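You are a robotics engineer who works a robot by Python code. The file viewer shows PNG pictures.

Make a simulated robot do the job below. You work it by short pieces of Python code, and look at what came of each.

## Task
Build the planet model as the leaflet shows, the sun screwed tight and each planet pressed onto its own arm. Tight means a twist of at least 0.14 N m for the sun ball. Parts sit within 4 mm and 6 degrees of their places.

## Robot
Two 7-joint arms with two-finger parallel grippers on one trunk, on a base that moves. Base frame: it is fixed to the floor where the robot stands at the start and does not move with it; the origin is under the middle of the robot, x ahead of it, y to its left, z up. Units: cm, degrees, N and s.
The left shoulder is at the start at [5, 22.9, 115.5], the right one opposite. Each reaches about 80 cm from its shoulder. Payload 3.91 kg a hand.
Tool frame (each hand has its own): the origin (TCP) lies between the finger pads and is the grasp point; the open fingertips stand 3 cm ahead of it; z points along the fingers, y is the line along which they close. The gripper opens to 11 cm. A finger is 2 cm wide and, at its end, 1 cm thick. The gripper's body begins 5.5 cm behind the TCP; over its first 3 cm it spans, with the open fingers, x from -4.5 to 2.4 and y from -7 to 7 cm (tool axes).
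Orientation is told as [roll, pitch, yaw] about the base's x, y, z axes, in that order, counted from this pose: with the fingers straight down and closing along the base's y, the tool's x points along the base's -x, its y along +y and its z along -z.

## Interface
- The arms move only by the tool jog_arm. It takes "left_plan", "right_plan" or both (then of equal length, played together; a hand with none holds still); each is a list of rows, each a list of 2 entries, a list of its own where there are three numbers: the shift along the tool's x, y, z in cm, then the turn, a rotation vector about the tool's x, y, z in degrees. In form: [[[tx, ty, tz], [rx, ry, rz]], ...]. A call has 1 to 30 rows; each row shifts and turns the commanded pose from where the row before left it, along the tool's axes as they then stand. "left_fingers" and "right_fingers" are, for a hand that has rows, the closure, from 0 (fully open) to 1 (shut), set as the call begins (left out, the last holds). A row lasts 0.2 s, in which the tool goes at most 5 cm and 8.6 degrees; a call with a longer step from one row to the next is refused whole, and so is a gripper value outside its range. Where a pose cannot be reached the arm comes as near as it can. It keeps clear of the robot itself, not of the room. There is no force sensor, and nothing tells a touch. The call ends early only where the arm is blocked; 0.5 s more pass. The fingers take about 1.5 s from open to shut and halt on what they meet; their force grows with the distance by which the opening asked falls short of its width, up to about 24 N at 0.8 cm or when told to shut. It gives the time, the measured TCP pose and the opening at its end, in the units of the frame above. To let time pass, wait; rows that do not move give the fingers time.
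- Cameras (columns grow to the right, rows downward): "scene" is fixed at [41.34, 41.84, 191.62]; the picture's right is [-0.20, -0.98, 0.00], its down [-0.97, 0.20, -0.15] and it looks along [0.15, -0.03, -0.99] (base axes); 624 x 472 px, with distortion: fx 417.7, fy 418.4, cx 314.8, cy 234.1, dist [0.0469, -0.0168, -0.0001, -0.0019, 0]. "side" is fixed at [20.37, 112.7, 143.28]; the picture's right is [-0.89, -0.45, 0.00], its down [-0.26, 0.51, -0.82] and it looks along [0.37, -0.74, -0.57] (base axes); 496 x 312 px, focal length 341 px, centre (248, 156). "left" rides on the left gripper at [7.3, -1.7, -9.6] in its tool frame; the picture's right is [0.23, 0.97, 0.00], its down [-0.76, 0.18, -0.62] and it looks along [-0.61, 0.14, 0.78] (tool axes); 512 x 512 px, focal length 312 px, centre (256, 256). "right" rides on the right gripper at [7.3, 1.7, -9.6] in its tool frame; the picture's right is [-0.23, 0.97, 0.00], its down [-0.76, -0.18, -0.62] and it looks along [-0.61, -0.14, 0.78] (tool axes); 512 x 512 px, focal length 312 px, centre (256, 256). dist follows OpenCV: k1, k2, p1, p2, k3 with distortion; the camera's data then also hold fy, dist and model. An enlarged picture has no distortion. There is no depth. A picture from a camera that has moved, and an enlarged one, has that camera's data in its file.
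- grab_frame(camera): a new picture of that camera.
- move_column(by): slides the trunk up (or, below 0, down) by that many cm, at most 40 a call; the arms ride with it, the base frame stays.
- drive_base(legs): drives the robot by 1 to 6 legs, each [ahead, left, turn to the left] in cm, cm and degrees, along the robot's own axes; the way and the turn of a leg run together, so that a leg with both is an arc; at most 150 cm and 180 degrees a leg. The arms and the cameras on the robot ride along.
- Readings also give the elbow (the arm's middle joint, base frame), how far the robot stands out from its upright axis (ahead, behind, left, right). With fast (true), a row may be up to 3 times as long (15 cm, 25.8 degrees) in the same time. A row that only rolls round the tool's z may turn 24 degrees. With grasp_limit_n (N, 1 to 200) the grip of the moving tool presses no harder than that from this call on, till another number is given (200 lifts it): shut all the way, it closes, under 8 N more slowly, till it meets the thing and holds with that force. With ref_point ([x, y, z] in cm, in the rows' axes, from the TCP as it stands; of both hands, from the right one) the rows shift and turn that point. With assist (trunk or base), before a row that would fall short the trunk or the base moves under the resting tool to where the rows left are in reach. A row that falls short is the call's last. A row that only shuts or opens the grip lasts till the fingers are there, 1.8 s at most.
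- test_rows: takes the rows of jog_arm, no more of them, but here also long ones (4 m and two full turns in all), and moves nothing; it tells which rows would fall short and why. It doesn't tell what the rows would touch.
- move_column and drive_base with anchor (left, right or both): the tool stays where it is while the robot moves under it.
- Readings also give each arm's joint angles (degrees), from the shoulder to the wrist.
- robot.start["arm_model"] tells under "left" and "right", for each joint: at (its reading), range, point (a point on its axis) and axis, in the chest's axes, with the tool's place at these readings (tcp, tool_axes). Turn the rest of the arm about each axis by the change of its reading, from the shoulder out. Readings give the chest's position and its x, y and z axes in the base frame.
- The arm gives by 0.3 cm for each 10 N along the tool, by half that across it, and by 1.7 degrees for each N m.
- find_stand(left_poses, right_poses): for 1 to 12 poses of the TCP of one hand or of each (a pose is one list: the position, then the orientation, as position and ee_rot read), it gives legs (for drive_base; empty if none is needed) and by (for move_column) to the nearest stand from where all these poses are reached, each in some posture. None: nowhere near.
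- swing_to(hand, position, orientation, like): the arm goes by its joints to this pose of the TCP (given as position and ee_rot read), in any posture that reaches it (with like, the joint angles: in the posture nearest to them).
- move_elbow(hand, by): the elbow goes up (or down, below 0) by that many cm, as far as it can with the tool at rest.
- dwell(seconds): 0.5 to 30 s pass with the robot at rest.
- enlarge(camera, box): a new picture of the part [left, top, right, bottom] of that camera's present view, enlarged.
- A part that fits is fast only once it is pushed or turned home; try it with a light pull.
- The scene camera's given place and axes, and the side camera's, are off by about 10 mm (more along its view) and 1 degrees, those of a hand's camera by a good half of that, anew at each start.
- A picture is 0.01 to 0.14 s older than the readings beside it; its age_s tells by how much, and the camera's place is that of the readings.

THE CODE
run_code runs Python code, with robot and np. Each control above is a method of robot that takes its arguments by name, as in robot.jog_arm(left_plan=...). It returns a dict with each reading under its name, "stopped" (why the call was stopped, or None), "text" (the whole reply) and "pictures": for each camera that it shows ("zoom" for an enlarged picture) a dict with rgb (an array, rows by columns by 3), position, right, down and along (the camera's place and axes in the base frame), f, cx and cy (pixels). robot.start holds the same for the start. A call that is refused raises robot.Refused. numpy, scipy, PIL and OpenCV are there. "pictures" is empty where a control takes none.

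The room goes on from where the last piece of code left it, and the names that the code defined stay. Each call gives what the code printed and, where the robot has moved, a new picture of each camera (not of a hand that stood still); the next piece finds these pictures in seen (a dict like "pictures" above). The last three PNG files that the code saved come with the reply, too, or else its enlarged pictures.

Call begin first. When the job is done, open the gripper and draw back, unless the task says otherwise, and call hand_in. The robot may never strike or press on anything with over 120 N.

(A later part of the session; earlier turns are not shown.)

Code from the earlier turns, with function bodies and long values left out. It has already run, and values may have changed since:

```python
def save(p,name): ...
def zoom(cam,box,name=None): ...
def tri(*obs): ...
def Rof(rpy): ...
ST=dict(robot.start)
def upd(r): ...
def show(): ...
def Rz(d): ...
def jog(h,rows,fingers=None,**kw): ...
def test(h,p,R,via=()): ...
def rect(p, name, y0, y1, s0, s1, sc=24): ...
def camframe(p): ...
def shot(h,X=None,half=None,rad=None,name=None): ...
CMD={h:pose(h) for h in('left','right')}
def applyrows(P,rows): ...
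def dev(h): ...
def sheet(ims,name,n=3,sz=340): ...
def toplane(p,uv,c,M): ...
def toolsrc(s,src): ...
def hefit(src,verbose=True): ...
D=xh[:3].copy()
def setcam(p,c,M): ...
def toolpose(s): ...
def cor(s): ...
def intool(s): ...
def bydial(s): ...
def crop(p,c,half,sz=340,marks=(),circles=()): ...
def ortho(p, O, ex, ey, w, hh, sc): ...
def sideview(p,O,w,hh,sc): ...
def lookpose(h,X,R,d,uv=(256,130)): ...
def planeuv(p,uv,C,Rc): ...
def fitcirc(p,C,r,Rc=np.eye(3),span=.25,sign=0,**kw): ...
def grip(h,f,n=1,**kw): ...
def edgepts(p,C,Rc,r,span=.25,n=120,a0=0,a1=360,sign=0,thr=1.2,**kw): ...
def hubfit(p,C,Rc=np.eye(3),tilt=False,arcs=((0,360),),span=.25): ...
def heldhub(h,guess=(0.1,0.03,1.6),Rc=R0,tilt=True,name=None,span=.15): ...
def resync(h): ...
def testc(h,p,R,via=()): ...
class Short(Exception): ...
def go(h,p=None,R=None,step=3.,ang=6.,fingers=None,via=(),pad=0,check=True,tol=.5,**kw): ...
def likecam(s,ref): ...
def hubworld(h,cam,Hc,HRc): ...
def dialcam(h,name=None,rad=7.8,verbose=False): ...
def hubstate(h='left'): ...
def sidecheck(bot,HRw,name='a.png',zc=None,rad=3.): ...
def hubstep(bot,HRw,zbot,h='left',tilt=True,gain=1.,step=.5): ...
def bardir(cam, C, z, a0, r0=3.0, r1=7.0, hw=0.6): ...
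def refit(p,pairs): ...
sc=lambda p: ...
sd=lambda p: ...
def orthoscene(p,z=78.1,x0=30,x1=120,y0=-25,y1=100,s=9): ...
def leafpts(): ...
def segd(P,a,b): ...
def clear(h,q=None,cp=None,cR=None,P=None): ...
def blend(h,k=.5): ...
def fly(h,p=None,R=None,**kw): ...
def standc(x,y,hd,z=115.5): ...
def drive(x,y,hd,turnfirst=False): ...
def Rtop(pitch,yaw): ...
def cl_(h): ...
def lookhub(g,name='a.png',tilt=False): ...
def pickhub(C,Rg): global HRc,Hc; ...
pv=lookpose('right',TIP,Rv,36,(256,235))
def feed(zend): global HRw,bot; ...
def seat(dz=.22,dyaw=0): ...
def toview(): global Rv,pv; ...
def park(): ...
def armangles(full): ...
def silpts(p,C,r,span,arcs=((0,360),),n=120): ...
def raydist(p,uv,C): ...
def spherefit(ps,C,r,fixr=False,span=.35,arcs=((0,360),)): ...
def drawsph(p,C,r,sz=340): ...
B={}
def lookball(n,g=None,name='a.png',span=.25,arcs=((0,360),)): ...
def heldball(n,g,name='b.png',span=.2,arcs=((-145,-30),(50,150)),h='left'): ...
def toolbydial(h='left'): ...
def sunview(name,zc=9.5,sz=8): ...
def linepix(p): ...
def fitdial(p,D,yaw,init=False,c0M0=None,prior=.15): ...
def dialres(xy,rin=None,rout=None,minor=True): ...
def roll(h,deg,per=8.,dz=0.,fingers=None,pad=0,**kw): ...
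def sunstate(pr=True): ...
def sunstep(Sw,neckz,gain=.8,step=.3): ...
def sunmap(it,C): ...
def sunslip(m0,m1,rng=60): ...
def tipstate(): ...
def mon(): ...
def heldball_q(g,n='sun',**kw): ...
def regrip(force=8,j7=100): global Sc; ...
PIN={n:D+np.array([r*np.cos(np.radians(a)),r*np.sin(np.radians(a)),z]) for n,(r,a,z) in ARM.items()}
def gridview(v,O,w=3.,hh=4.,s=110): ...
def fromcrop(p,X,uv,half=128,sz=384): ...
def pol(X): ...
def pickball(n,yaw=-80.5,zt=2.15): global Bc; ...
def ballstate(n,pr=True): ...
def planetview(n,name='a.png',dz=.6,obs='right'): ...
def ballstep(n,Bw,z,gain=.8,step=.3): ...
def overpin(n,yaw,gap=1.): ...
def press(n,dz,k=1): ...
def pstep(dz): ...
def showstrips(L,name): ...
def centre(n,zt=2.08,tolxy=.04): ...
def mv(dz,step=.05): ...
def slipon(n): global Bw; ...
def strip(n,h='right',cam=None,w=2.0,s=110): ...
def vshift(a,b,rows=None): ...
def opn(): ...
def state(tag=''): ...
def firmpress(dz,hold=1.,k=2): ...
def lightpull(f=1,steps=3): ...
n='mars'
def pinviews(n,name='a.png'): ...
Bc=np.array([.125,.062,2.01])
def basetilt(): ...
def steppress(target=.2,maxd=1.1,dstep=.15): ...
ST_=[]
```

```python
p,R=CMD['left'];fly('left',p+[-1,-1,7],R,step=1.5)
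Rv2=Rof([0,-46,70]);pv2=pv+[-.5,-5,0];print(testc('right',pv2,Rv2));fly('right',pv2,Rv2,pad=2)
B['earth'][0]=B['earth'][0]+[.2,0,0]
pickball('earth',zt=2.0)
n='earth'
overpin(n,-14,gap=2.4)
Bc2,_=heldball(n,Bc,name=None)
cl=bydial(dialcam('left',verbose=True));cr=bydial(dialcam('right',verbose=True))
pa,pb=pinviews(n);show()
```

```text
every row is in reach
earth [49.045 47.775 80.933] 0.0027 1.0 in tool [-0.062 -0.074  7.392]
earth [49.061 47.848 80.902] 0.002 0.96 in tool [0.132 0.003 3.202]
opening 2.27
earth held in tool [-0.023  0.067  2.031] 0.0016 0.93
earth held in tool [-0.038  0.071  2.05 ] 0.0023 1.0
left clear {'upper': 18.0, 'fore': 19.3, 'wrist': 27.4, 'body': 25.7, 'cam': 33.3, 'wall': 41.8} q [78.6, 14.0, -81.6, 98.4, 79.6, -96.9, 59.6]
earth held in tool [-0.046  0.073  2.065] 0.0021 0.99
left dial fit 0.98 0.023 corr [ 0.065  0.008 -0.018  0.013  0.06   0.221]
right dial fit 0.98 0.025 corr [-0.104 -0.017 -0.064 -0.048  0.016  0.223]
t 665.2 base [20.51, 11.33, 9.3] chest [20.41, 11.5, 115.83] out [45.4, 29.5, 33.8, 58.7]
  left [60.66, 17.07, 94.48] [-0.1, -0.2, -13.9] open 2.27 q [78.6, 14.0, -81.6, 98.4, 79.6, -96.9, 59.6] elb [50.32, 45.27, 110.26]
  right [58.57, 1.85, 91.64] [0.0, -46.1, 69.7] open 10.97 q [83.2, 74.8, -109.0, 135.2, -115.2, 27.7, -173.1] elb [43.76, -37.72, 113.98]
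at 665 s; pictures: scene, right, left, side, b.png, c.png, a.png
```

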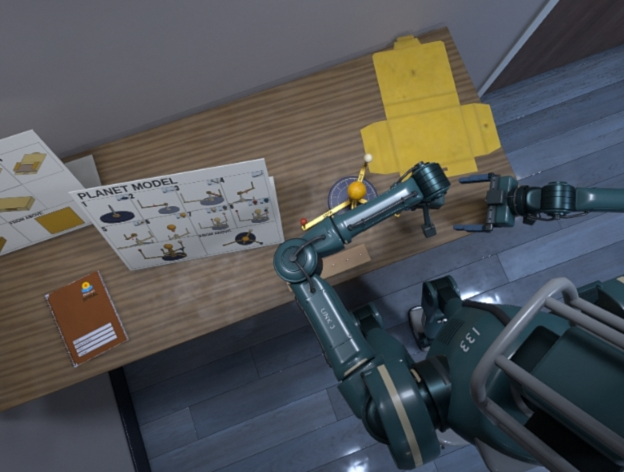

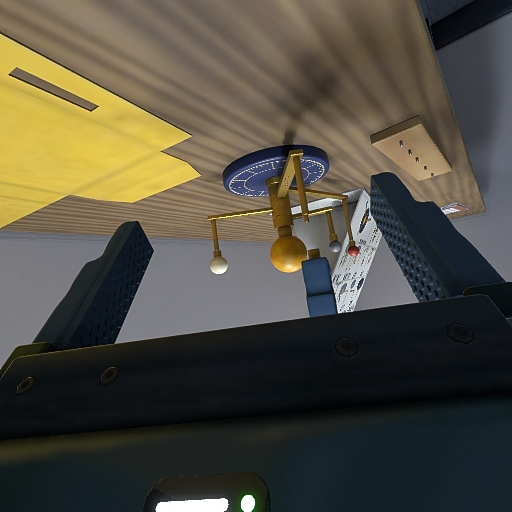

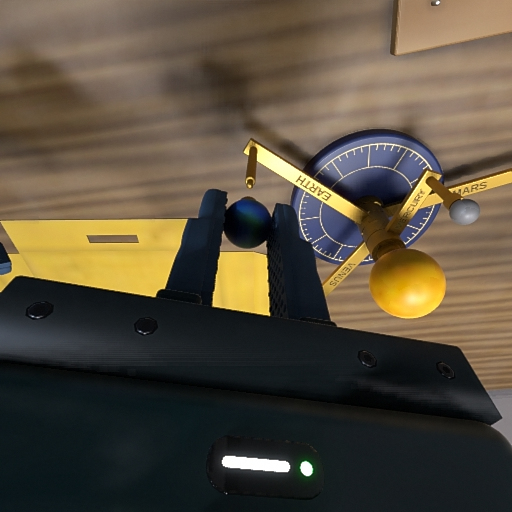

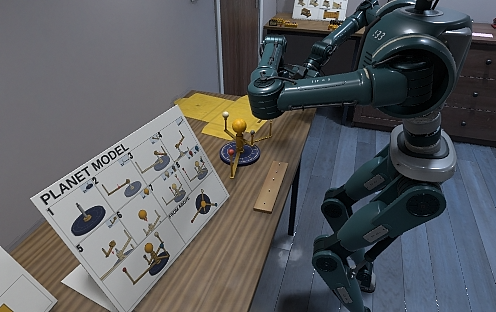

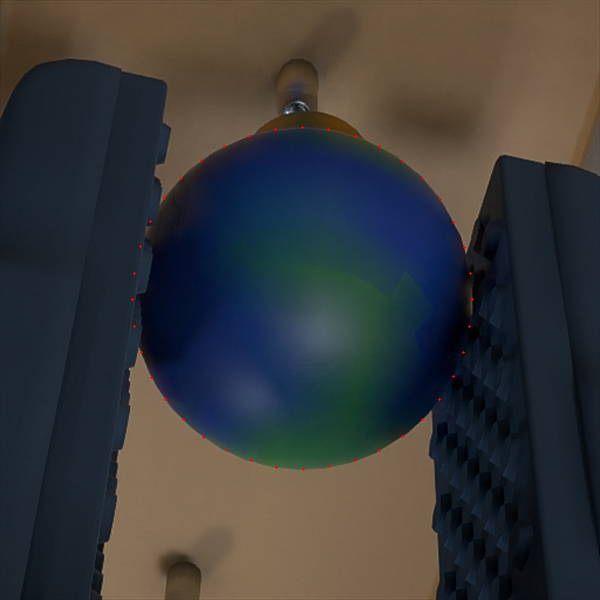

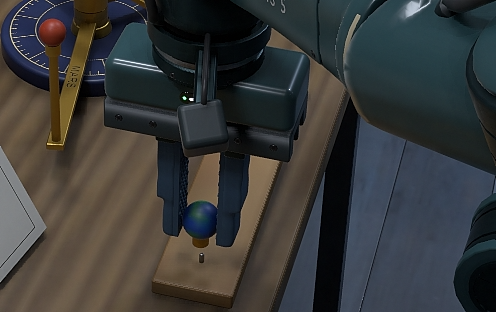

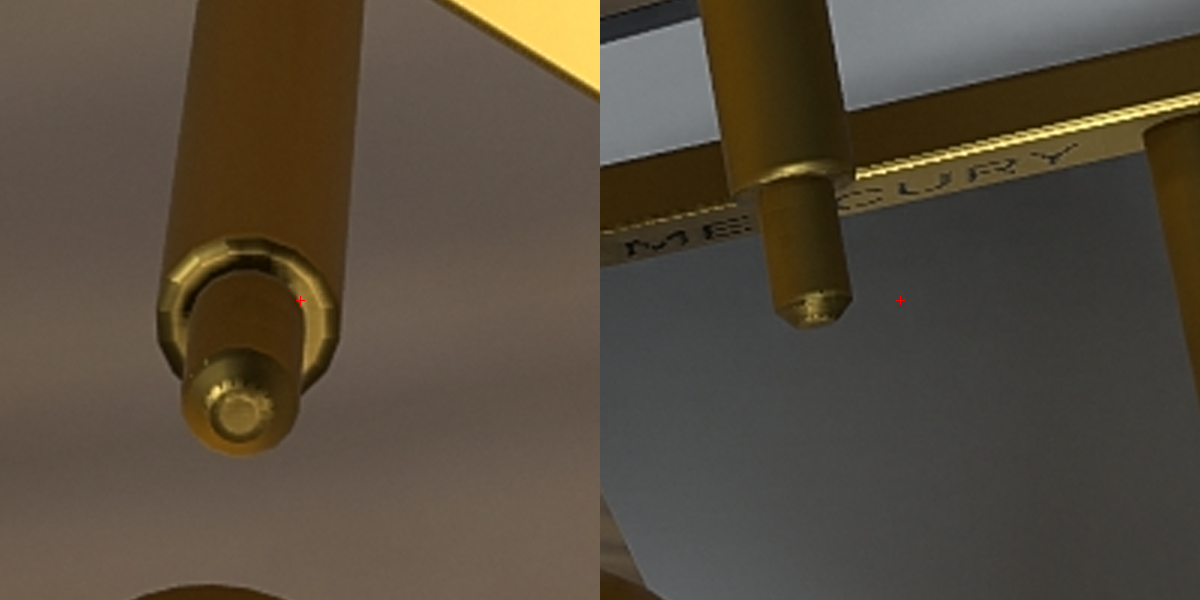

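```python
import inspect
print(n,PIN,Bc,Bc2,CMD['left'])
X,e=tri(fromcrop(pa,PIN[n],(238,415),100,600),fromcrop(pb,PIN[n],(217,324),100,600))
print(X,e,pol(X),PIN[n])
```

```text
earth {'mars': array([62.208, 42.664, 88.416]), 'earth': array([60.626, 17.438, 87.985]), 'venus': array([75.511, 23.594, 88.465]), 'mercury': array([62.006, 29.583, 88.703])} [-0.038  0.071  2.05 ] [-0.046  0.073  2.065] (array([60.639, 17.265, 94.386]), array([[-0.971,  0.241,  0.002],
       [ 0.241,  0.971, -0.001],
       [-0.002, -0.001, -1.   ]]))
[61.005 17.23  88.044] [0.002 0.002] (np.float64(12.554), np.float64(-121.7), np.float64(8.592)) [60.626 17.438 87.985]
at 665 s; pictures: none, as the robot has not moved
```

```python
PIN[n]=X
Bc=(Bc+Bc2)/2; Bw=ballstate(n)[0];Bw=ballstep(n,Bw,B[n][1]+.6+.55,1.);planetview(n,dz=.8)
```

```text
earth ball rel pin tip [-0.116 -0.032  4.277] cmd z 94.386 tilt [-0.16  0.14] corr [ 0.06  0.01 -0.02  0.01  0.06  0.22]
earth ball rel pin tip [-0.062  0.18   2.445] cmd z 92.46 tilt [0.37 0.03] corr [-0.04 -0.16  0.13 -0.04  0.    0.22]
earth ball rel pin tip [-0.062  0.179  2.443] cmd z 92.46 tilt [0.37 0.03] corr [-0.03 -0.16  0.13 -0.04  0.    0.22]
at 667 s; pictures: scene, left, side, a.png
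```

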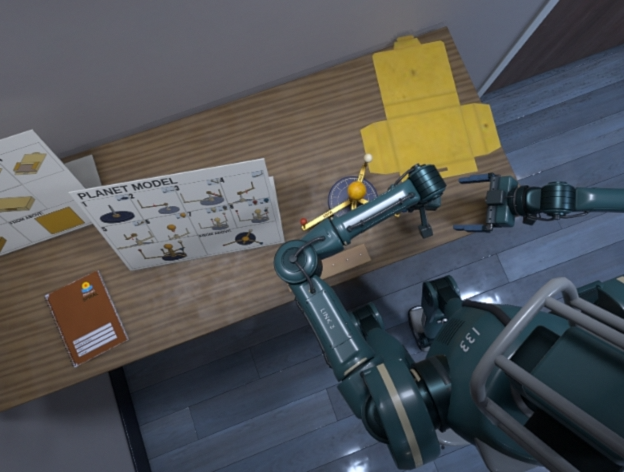

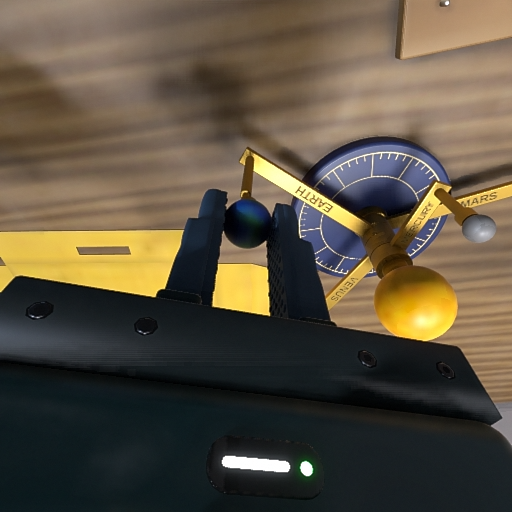

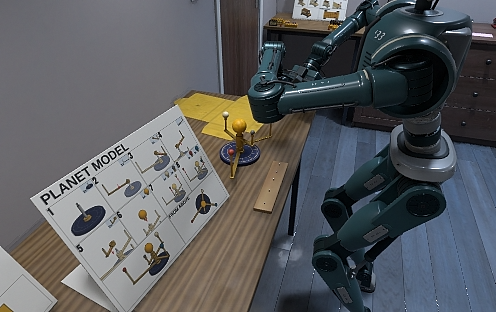

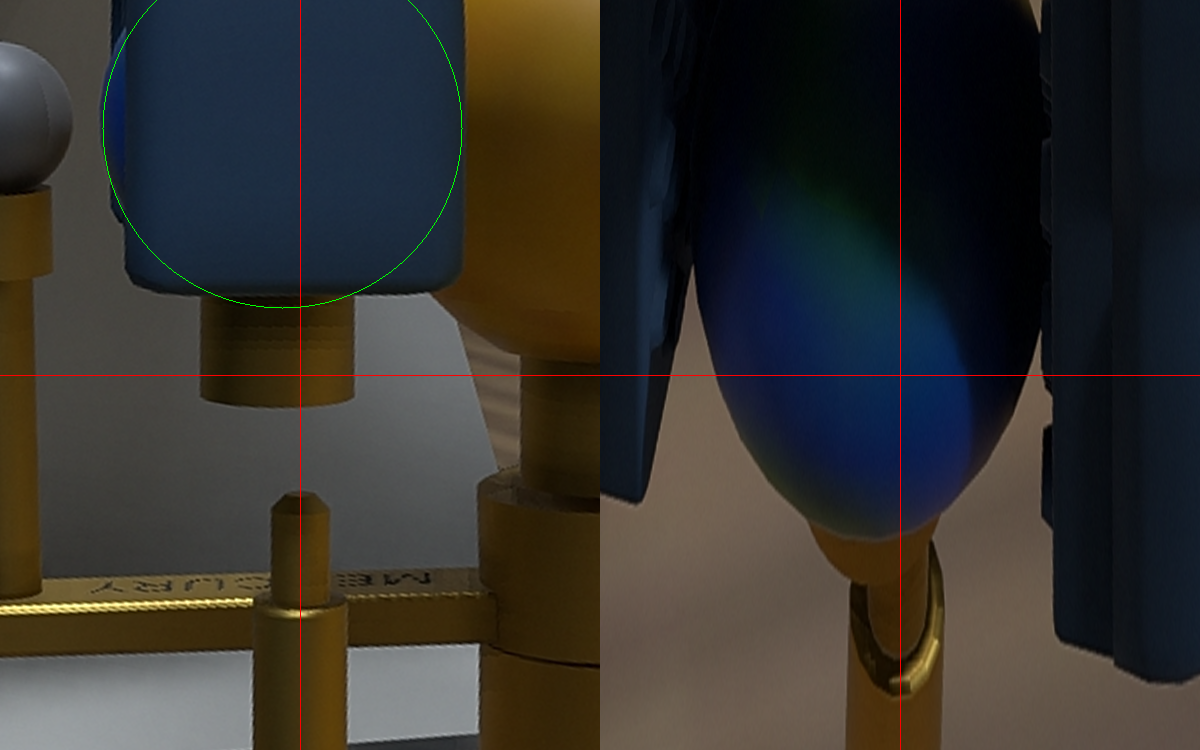

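```python
Bw=ballstate(n)[0];Bw=ballstep(n,Bw,B[n][1]+.6+.35,.7);planetview(n,'b.png',dz=.6)
```

```text
earth ball rel pin tip [-0.062  0.18   2.444] cmd z 92.46 tilt [0.37 0.03] corr [-0.03 -0.16  0.12 -0.04  0.    0.22]
earth ball rel pin tip [0.034 0.027 2.158] cmd z 92.165 tilt [0.34 0.04] corr [-0.04 -0.02  0.04 -0.04  0.    0.22]
earth ball rel pin tip [0.033 0.027 2.157] cmd z 92.165 tilt [0.34 0.03] corr [-0.04 -0.02  0.04 -0.04  0.    0.22]
at 668 s; pictures: scene, side, b.png
```

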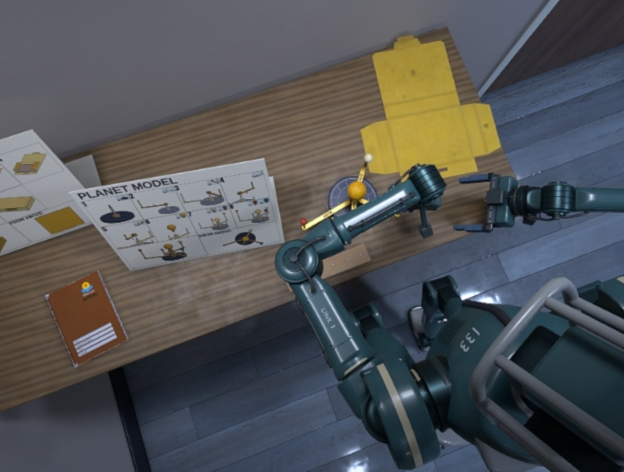

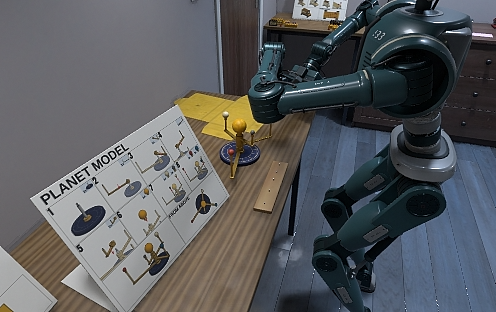

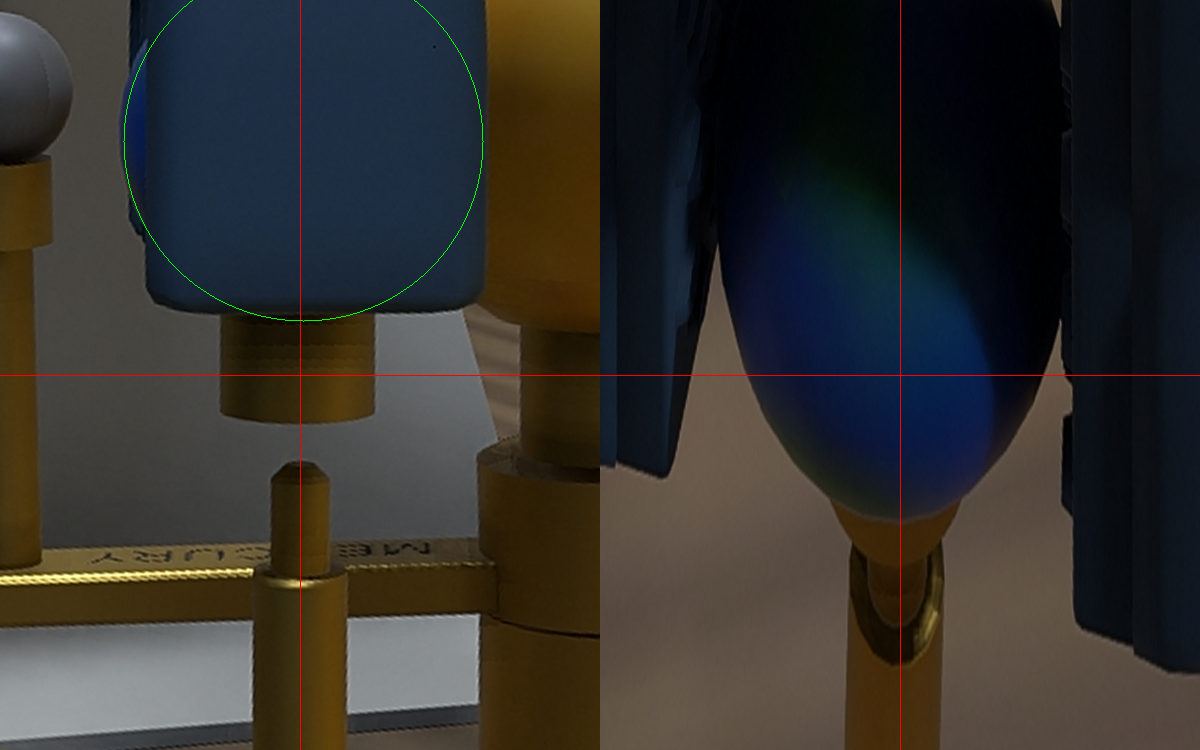

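```python
slipon(n);planetview(n,'a.png',dz=.3)
```

```text
earth ball rel pin tip [0.033 0.027 2.157] cmd z 92.165 tilt [0.34 0.03] corr [-0.04 -0.02  0.04 -0.04 -0.    0.22]
earth ball rel pin tip [ 0.002 -0.09   2.162] cmd z 92.109 tilt [0.33 0.06] corr [-0.04 -0.11  0.09 -0.05  0.03  0.21]
earth ball rel pin tip [0.027 0.012 1.948] cmd z 91.927 tilt [0.33 0.06] corr [ 0.01 -0.   -0.02 -0.07 -0.02  0.22]
earth ball rel pin tip [-0.045  0.033  1.599] cmd z 91.629 tilt [0.34 0.04] corr [-0.   -0.03 -0.02 -0.04  0.01  0.21]
earth ball rel pin tip [-0.052  0.028  1.477] cmd z 91.479 tilt [0.34 0.05] corr [ 0.01  0.01  0.   -0.02  0.02  0.18]
earth ball rel pin tip [-0.027  0.026  1.229] cmd z 91.282 tilt [0.36 0.02] corr [-0.02 -0.05  0.08 -0.04  0.02  0.23]
earth ball rel pin tip [-0.026  0.026  1.229] cmd z 91.282 tilt [0.36 0.02] corr [-0.02 -0.05  0.08 -0.04  0.02  0.23]
at 671 s; pictures: scene, left, side, a.png
```

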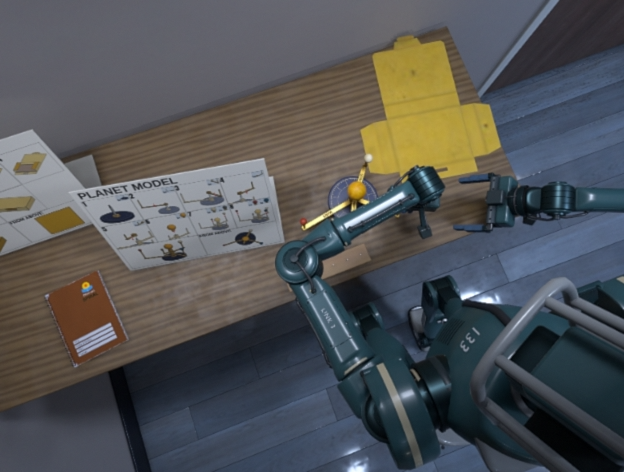

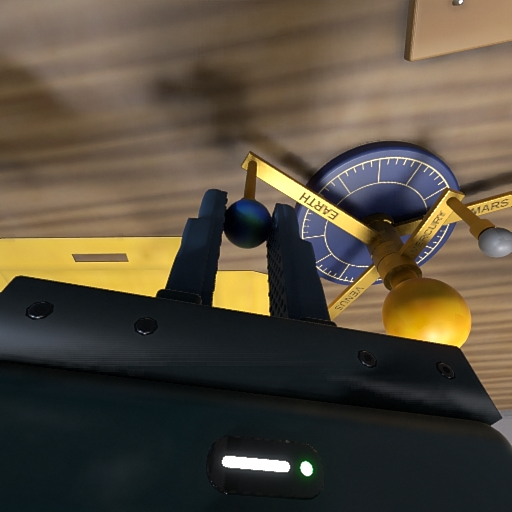

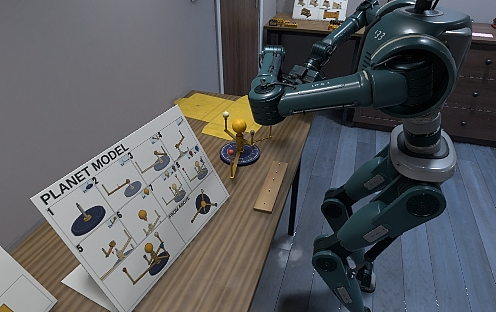

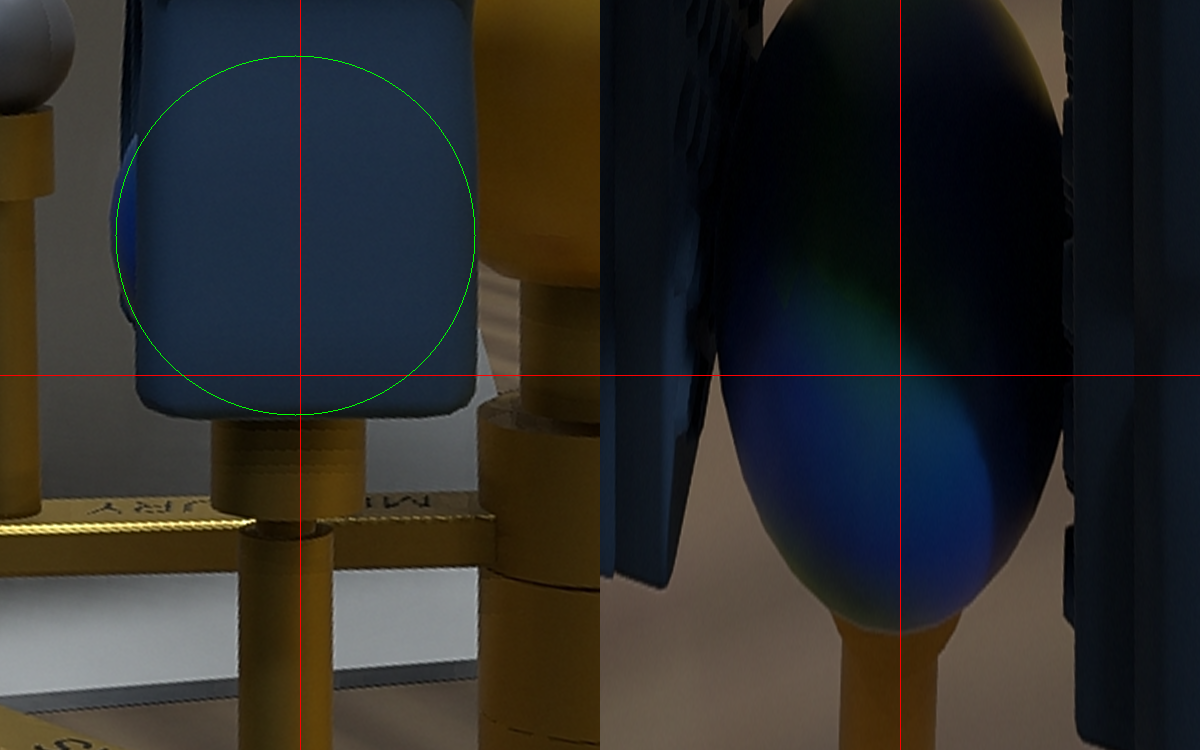

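```python
opn();S0=strip(n);centre.g=Bc+[0,0,.15];ST_=[];state('settled');steppress()
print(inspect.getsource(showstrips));showstrips()
```

```text
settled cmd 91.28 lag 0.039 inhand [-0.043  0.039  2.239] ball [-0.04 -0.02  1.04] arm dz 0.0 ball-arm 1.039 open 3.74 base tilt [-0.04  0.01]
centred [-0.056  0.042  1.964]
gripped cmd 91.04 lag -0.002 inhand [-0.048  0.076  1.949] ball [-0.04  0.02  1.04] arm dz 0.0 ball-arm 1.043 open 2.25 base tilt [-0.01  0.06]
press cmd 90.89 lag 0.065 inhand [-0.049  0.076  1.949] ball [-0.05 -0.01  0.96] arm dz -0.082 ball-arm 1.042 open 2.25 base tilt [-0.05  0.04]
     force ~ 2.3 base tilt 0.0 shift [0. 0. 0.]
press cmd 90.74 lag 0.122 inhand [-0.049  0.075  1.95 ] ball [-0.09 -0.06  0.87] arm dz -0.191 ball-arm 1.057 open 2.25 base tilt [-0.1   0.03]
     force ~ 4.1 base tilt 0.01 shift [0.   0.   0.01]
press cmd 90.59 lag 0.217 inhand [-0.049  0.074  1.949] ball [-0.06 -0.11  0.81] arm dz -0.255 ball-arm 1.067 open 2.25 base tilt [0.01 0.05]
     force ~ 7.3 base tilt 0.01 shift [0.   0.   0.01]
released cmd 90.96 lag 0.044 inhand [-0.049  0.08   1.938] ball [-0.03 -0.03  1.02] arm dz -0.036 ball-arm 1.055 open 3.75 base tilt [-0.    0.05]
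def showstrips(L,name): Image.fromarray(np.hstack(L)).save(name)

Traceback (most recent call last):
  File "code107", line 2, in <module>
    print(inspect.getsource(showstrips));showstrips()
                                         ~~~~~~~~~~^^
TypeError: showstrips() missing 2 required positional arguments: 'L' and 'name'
at 681 s; pictures: scene, left, side, 2478_zoom.png, 2480_zoom.png, 2482_zoom.png
```

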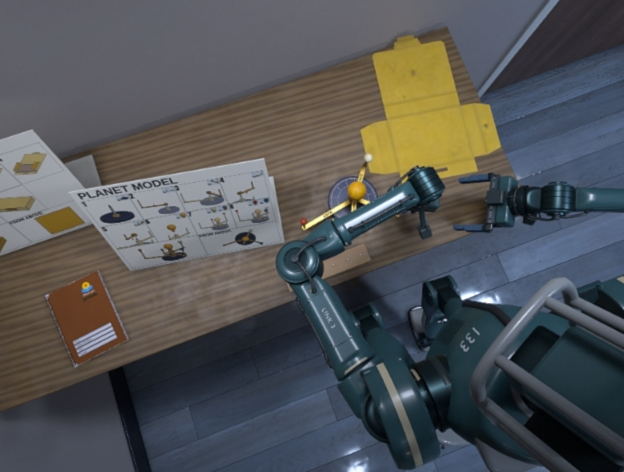

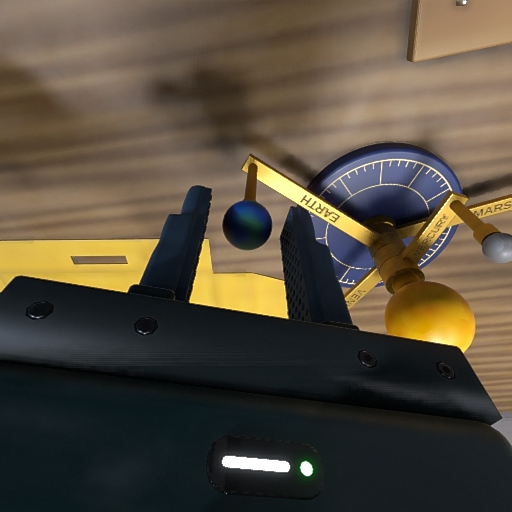

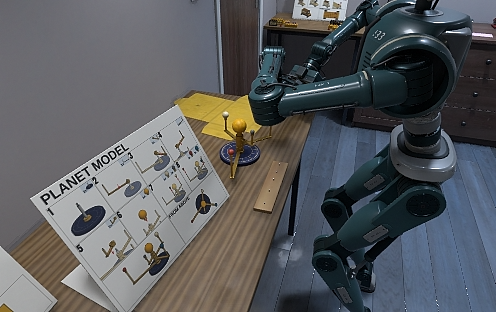

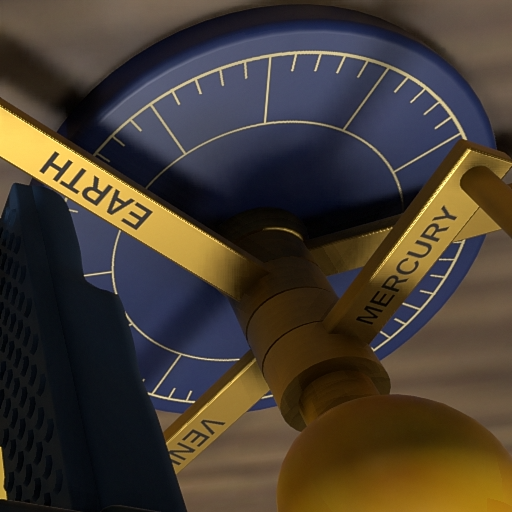

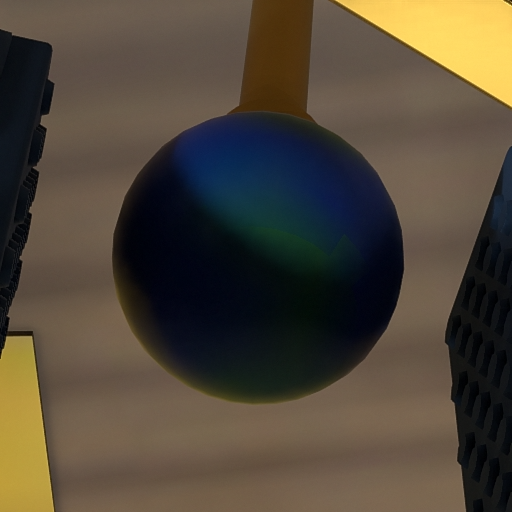

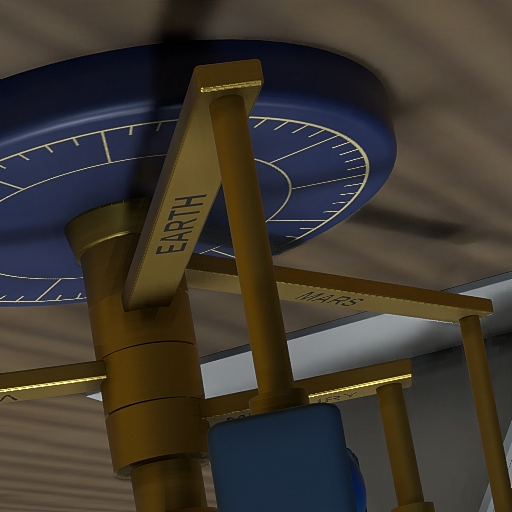

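```python
ST_=[];lightpull(steps=4);showstrips(ST_,'a.png')
```

```text
centred [-0.052  0.079  1.942]
pinched cmd 90.96 lag 0.047 inhand [-0.055  0.076  1.943] ball [-0.03 -0.05  1.02] arm dz -0.027 ball-arm 1.044 open 2.35 base tilt [-0.02  0.08]
pull cmd 91.08 lag -0.04 inhand [-0.055  0.071  1.943] ball [-0.05 -0.01  1.05] arm dz -0.009 ball-arm 1.059 open 2.35 base tilt [-0.05  0.02]
pull cmd 91.2 lag -0.003 inhand [-0.056  0.077  1.949] ball [-0.02  0.03  1.2 ] arm dz 0.145 ball-arm 1.056 open 2.35 base tilt [-0.    0.12]
pull cmd 91.32 lag -0.094 inhand [-0.056  0.082  1.95 ] ball [0.01 0.02 1.23] arm dz 0.173 ball-arm 1.057 open 2.34 base tilt [-0.01 -0.01]
pull cmd 91.44 lag -0.066 inhand [-0.063  0.085  1.965] ball [-0.02  0.11  1.36] arm dz 0.3 ball-arm 1.063 open 2.34 base tilt [-0.02  0.02]
released cmd 91.44 lag -0.0 inhand [-0.035  0.117  2.354] ball [-0.16  0.05  1.04] arm dz 0.018 ball-arm 1.021 open 3.86 base tilt [-0.    0.17]
=> FAST
at 689 s; pictures: scene, left, side, a.png
```

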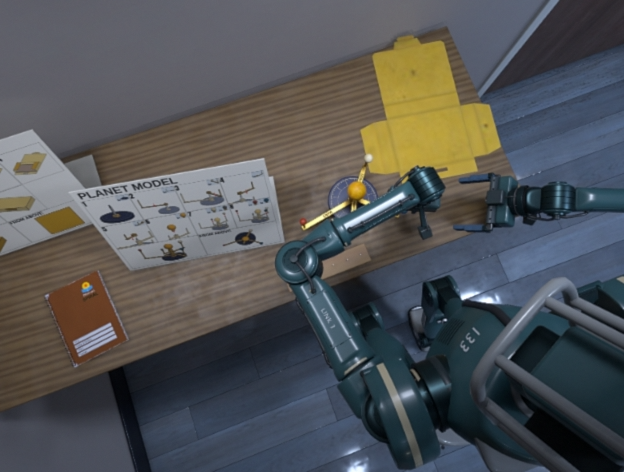

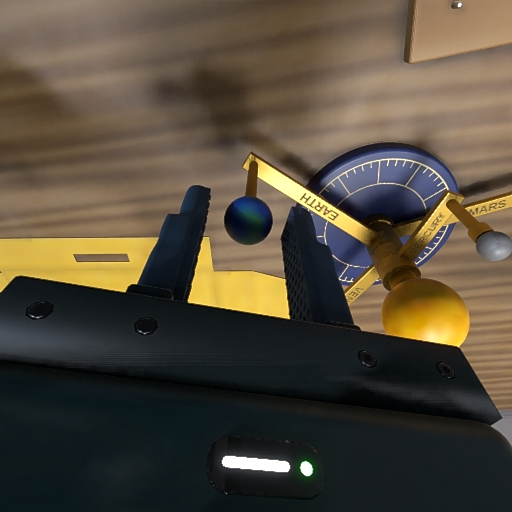

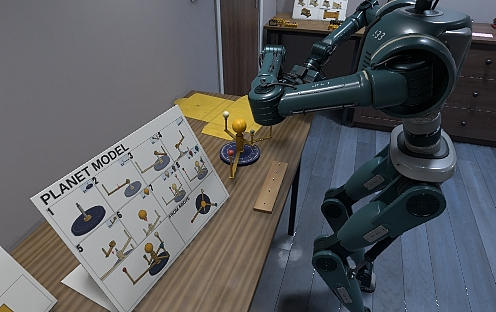

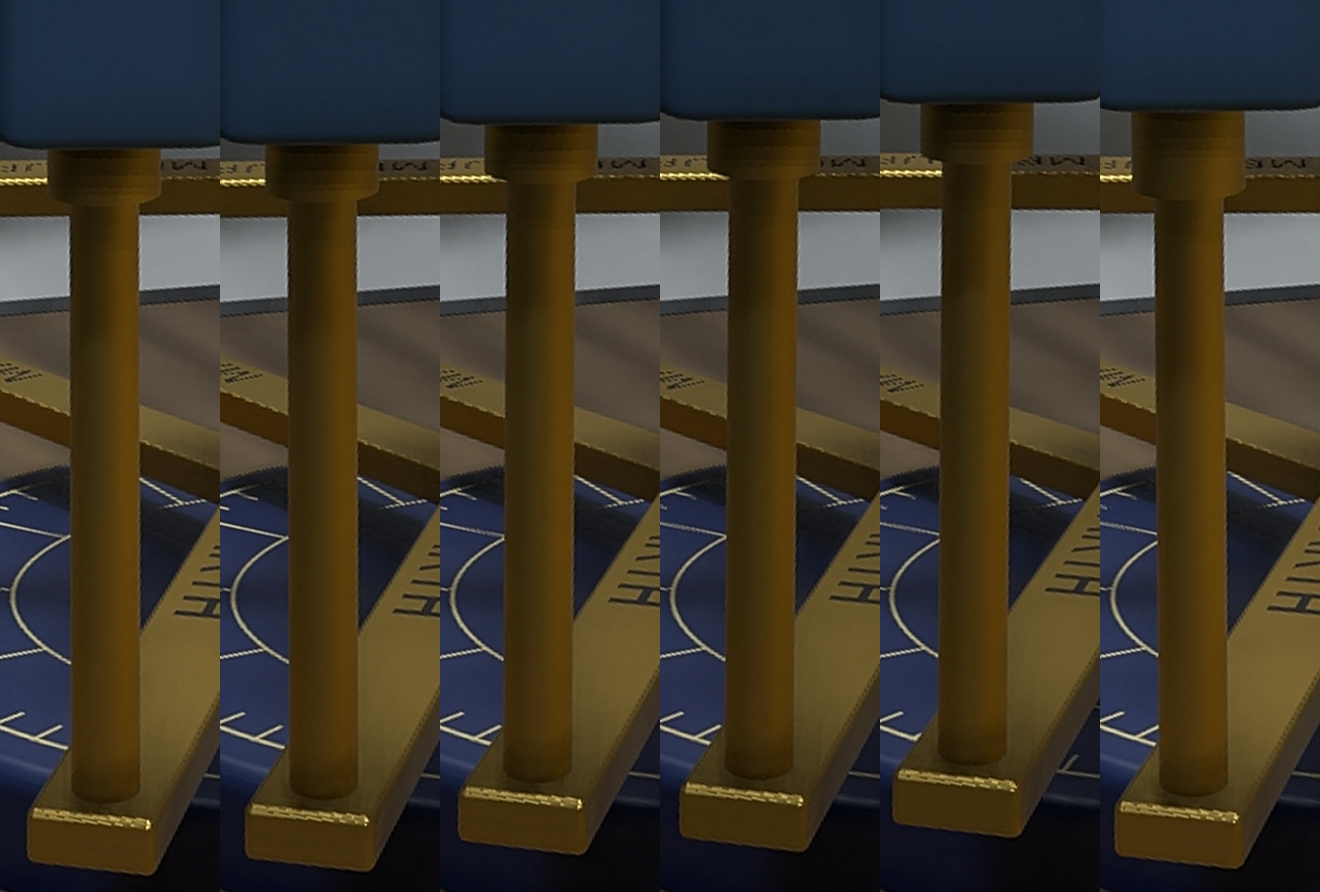

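```python
p,R=CMD['left'];go('left',np.r_[p[:2],99],R,step=1.5)
fly('left',np.array([67.7,27.9,99.]),Rof([0,0,-7]))
show()
```

```text
t 692.1 base [20.52, 11.33, 9.3] chest [20.52, 11.37, 116.38] out [54.2, 29.5, 40.3, 58.6]
  left [67.76, 27.78, 98.91] [0.0, 0.4, -7.1] open 3.86 q [82.0, 23.8, -76.0, 87.6, 82.4, -100.7, 45.7] elb [48.44, 50.31, 112.91]
  right [58.5, 1.87, 91.74] [0.1, -46.0, 69.6] open 10.97 q [82.4, 74.5, -109.3, 134.8, -116.4, 27.0, -172.6] elb [43.81, -37.52, 114.16]
at 692 s; pictures: scene, left, side
```

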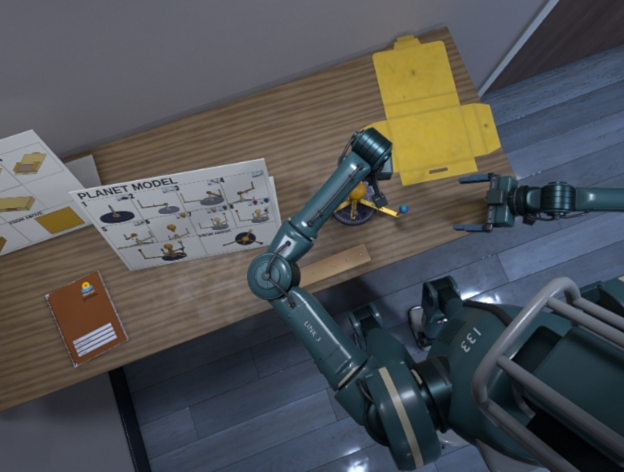

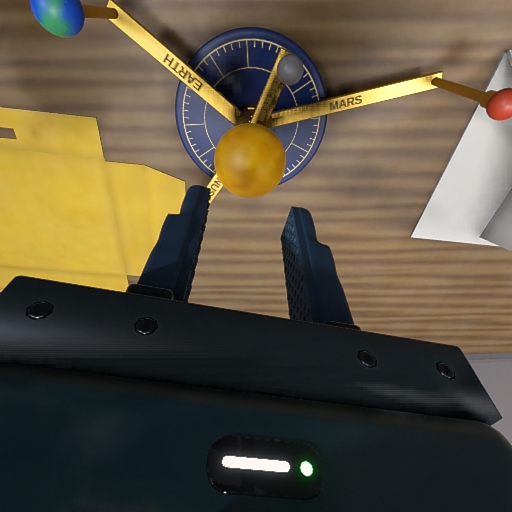

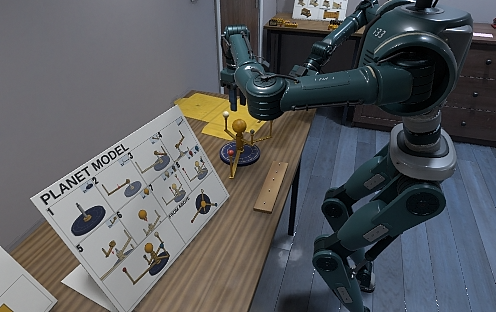

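```python
grip('left',0.,3)
full=likecam(shot('left'),bydial(dialcam('left')));print(armangles(full))
TGT=dict(mars=109.45,earth=-120.55,venus=-25.55,mercury=164.45)
RAD=dict(mars=15.5,earth=12.5,venus=9.,mercury=5.8)
BZ={k:PIN[k][2]+B[k][1]-.15 for k in TGT}
camr=bydial(dialcam('right'));caml=bydial(dialcam('left'))
fr_=likecam(shot('right'),camr);save(fr_,'a.png');save(full,'b.png')
zoom('side',[20,90,240,310],'c.png')
print(BZ)
```

```text
[(np.float64(109.64), np.float64(1.2), np.float64(1.0)), (np.float64(-123.05), np.float64(1.16), np.float64(0.98)), (np.float64(-29.71), np.float64(1.16), np.float64(0.89)), (np.float64(162.13), np.float64(1.2), np.float64(0.78))]
{'mars': np.float64(89.15900481041598), 'earth': np.float64(89.09360400743955), 'venus': np.float64(89.46457363572247), 'mercury': np.float64(89.3029369540191)}
at 694 s; pictures: scene, left, side, a.png, b.png, c.png
```

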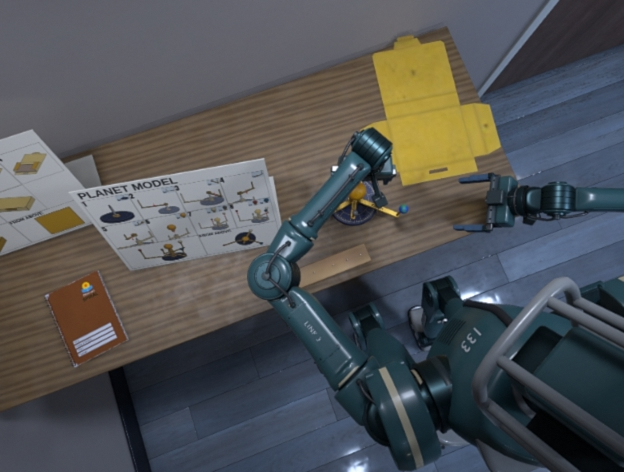

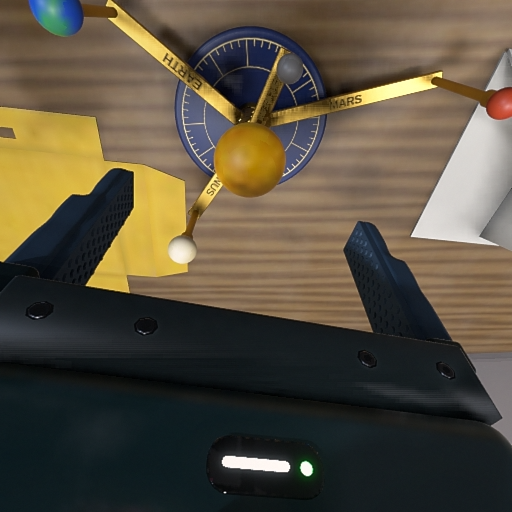

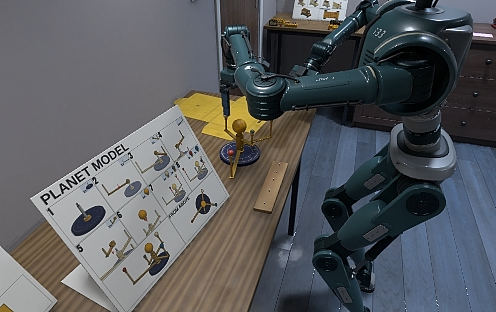

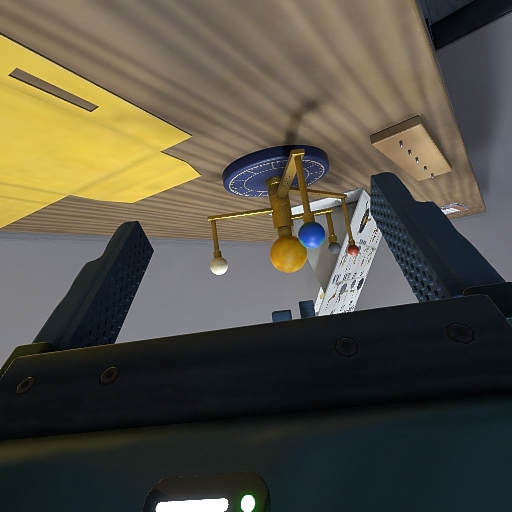

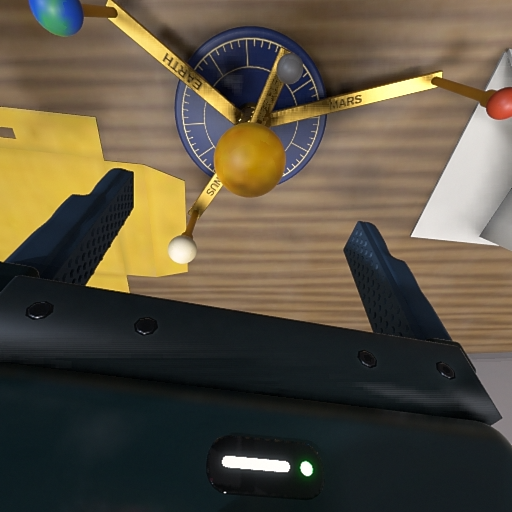

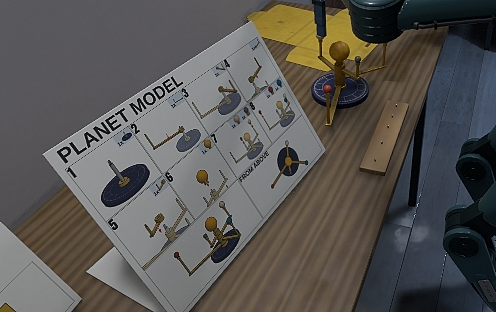

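```python
def onarc(n,a,z=None): return np.r_[D[:2]+RAD[n]*np.array([np.cos(np.radians(a)),np.sin(np.radians(a))]),BZ[n] if z is None else z]
def ballnow(n,g):
    pt,Rt,sl=toolbydial();C,_=heldball_q(g,n);Bw=pt+Rt@C;print(n,'inhand',C,'polar',pol(Bw));return Bw,C
n='earth';a=-123.05;Rg=Rof([0,0,59.45]);t=onarc(n,a)+[0,0,2.0]
grip('left',1-(2*B[n][1]+2.4)/11,3)
fly('left',np.r_[t[:2],97.5],Rg,step=2.5,pad=2)
fly('left',t+[0,0,3.2],Rg,step=1,pad=2);show()
Bw,C=ballnow(n,np.array([0,0,5.2]))
```

```text
t 702.9 base [20.51, 11.33, 9.3] chest [20.43, 11.31, 116.45] out [46.7, 29.5, 34.1, 58.6]
  left [60.83, 17.41, 94.3] [0.3, 0.1, 59.5] open 4.72 q [77.1, 14.3, -81.0, 98.1, 78.5, -97.4, 132.1] elb [49.98, 45.33, 109.8]
  right [58.5, 1.86, 91.74] [0.1, -46.1, 69.6] open 10.97 q [82.2, 74.4, -109.4, 134.7, -116.7, 26.9, -172.5] elb [44.09, -37.81, 114.59]
earth inhand [0.222 0.036 5.236] polar (np.float64(12.59), np.float64(-122.67), np.float64(9.664))
at 703 s; pictures: scene, left, side, 2554_zoom.png, 2556_zoom.png
```

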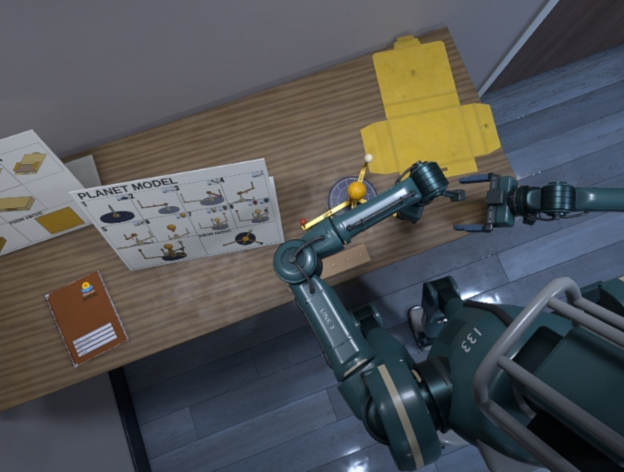

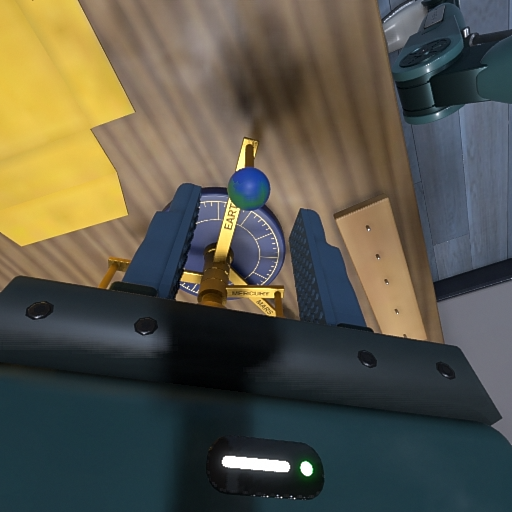

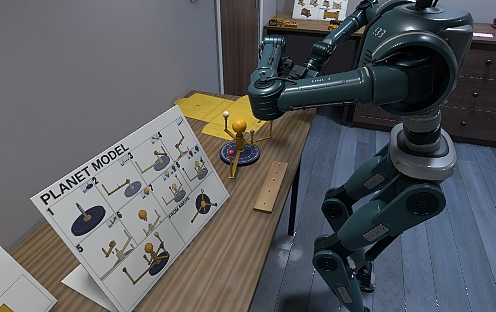

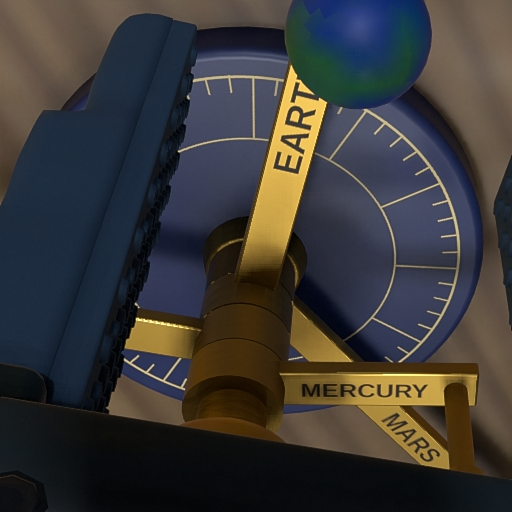

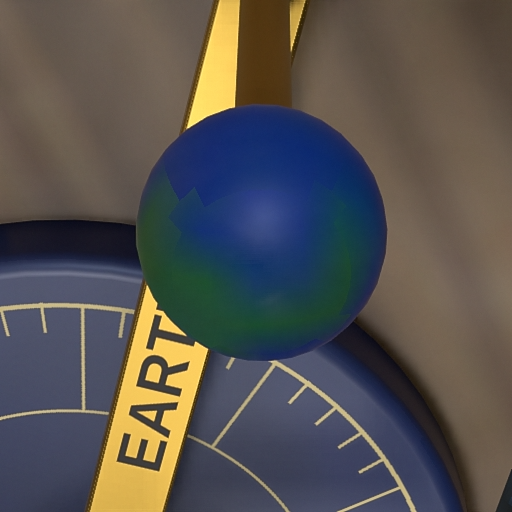

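```python
def nudge(n,C,tgt,tol=.3,maxit=7):
    r=B[n][1]
    Bw,C=ballnow(n,C)
    for i in range(maxit):
        a=pol(Bw)[1];err=(tgt-a+180)%360-180
        if abs(err)<tol: break
        p,R=CMD['left'];tg=np.array([-np.sin(np.radians(a)),np.cos(np.radians(a)),0])*np.sign(err)
        sy=np.sign(R[:,1]@tg)           # tool-y sense of the push
        half=ST['left_opening']/2+.02
        gap=max(0,half-r+sy*(C[1]-.062))  # trailing finger to the ball
        d=gap+.75*np.radians(abs(err))*RAD[n]
        go('left',p+R[:,1]*sy*d,R,step=.08,pad=2,check=False,tol=1.5)
        g=C.copy();g[1]-=sy*gap
        # step back a little so that the whole outline of the ball shows
        p,R=CMD['left'];go('left',p-R[:,1]*sy*.35,R,step=.12,pad=1,check=False,tol=1.5);g[1]+=sy*.35
        Bw,C=ballnow(n,g)
    return Bw,C
grip('left',1-(2*B[n][1]+1.4)/11,3)
p,R=CMD['left'];go('left',p+R@np.array([C[0],C[1]-.06,C[2]-2.0]),R,step=.5,pad=2,check=False)
Bw,C=nudge(n,np.array([0,.06,2.0]),TGT[n])
full=likecam(shot('left'),bydial(dialcam('left')));print(armangles(full))
```

```text
earth inhand [-0.107  0.061  1.964] polar (np.float64(12.584), np.float64(-122.65), np.float64(9.638))
earth inhand [-0.094  0.405  1.953] polar (np.float64(12.575), np.float64(-121.42), np.float64(9.674))
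earth inhand [-0.09   0.478  1.942] polar (np.float64(12.567), np.float64(-120.69), np.float64(9.697))
[(np.float64(113.22), np.float64(0.9), np.float64(0.28)), (np.float64(-115.81), np.float64(1.01), np.float64(0.18)), (np.float64(-27.24), np.float64(1.64), np.float64(0.47)), (np.float64(173.37), np.float64(1.12), np.float64(0.44))]
at 713 s; pictures: scene, left, side, 2573_zoom.png, 2575_zoom.png, 2578_zoom.png
```

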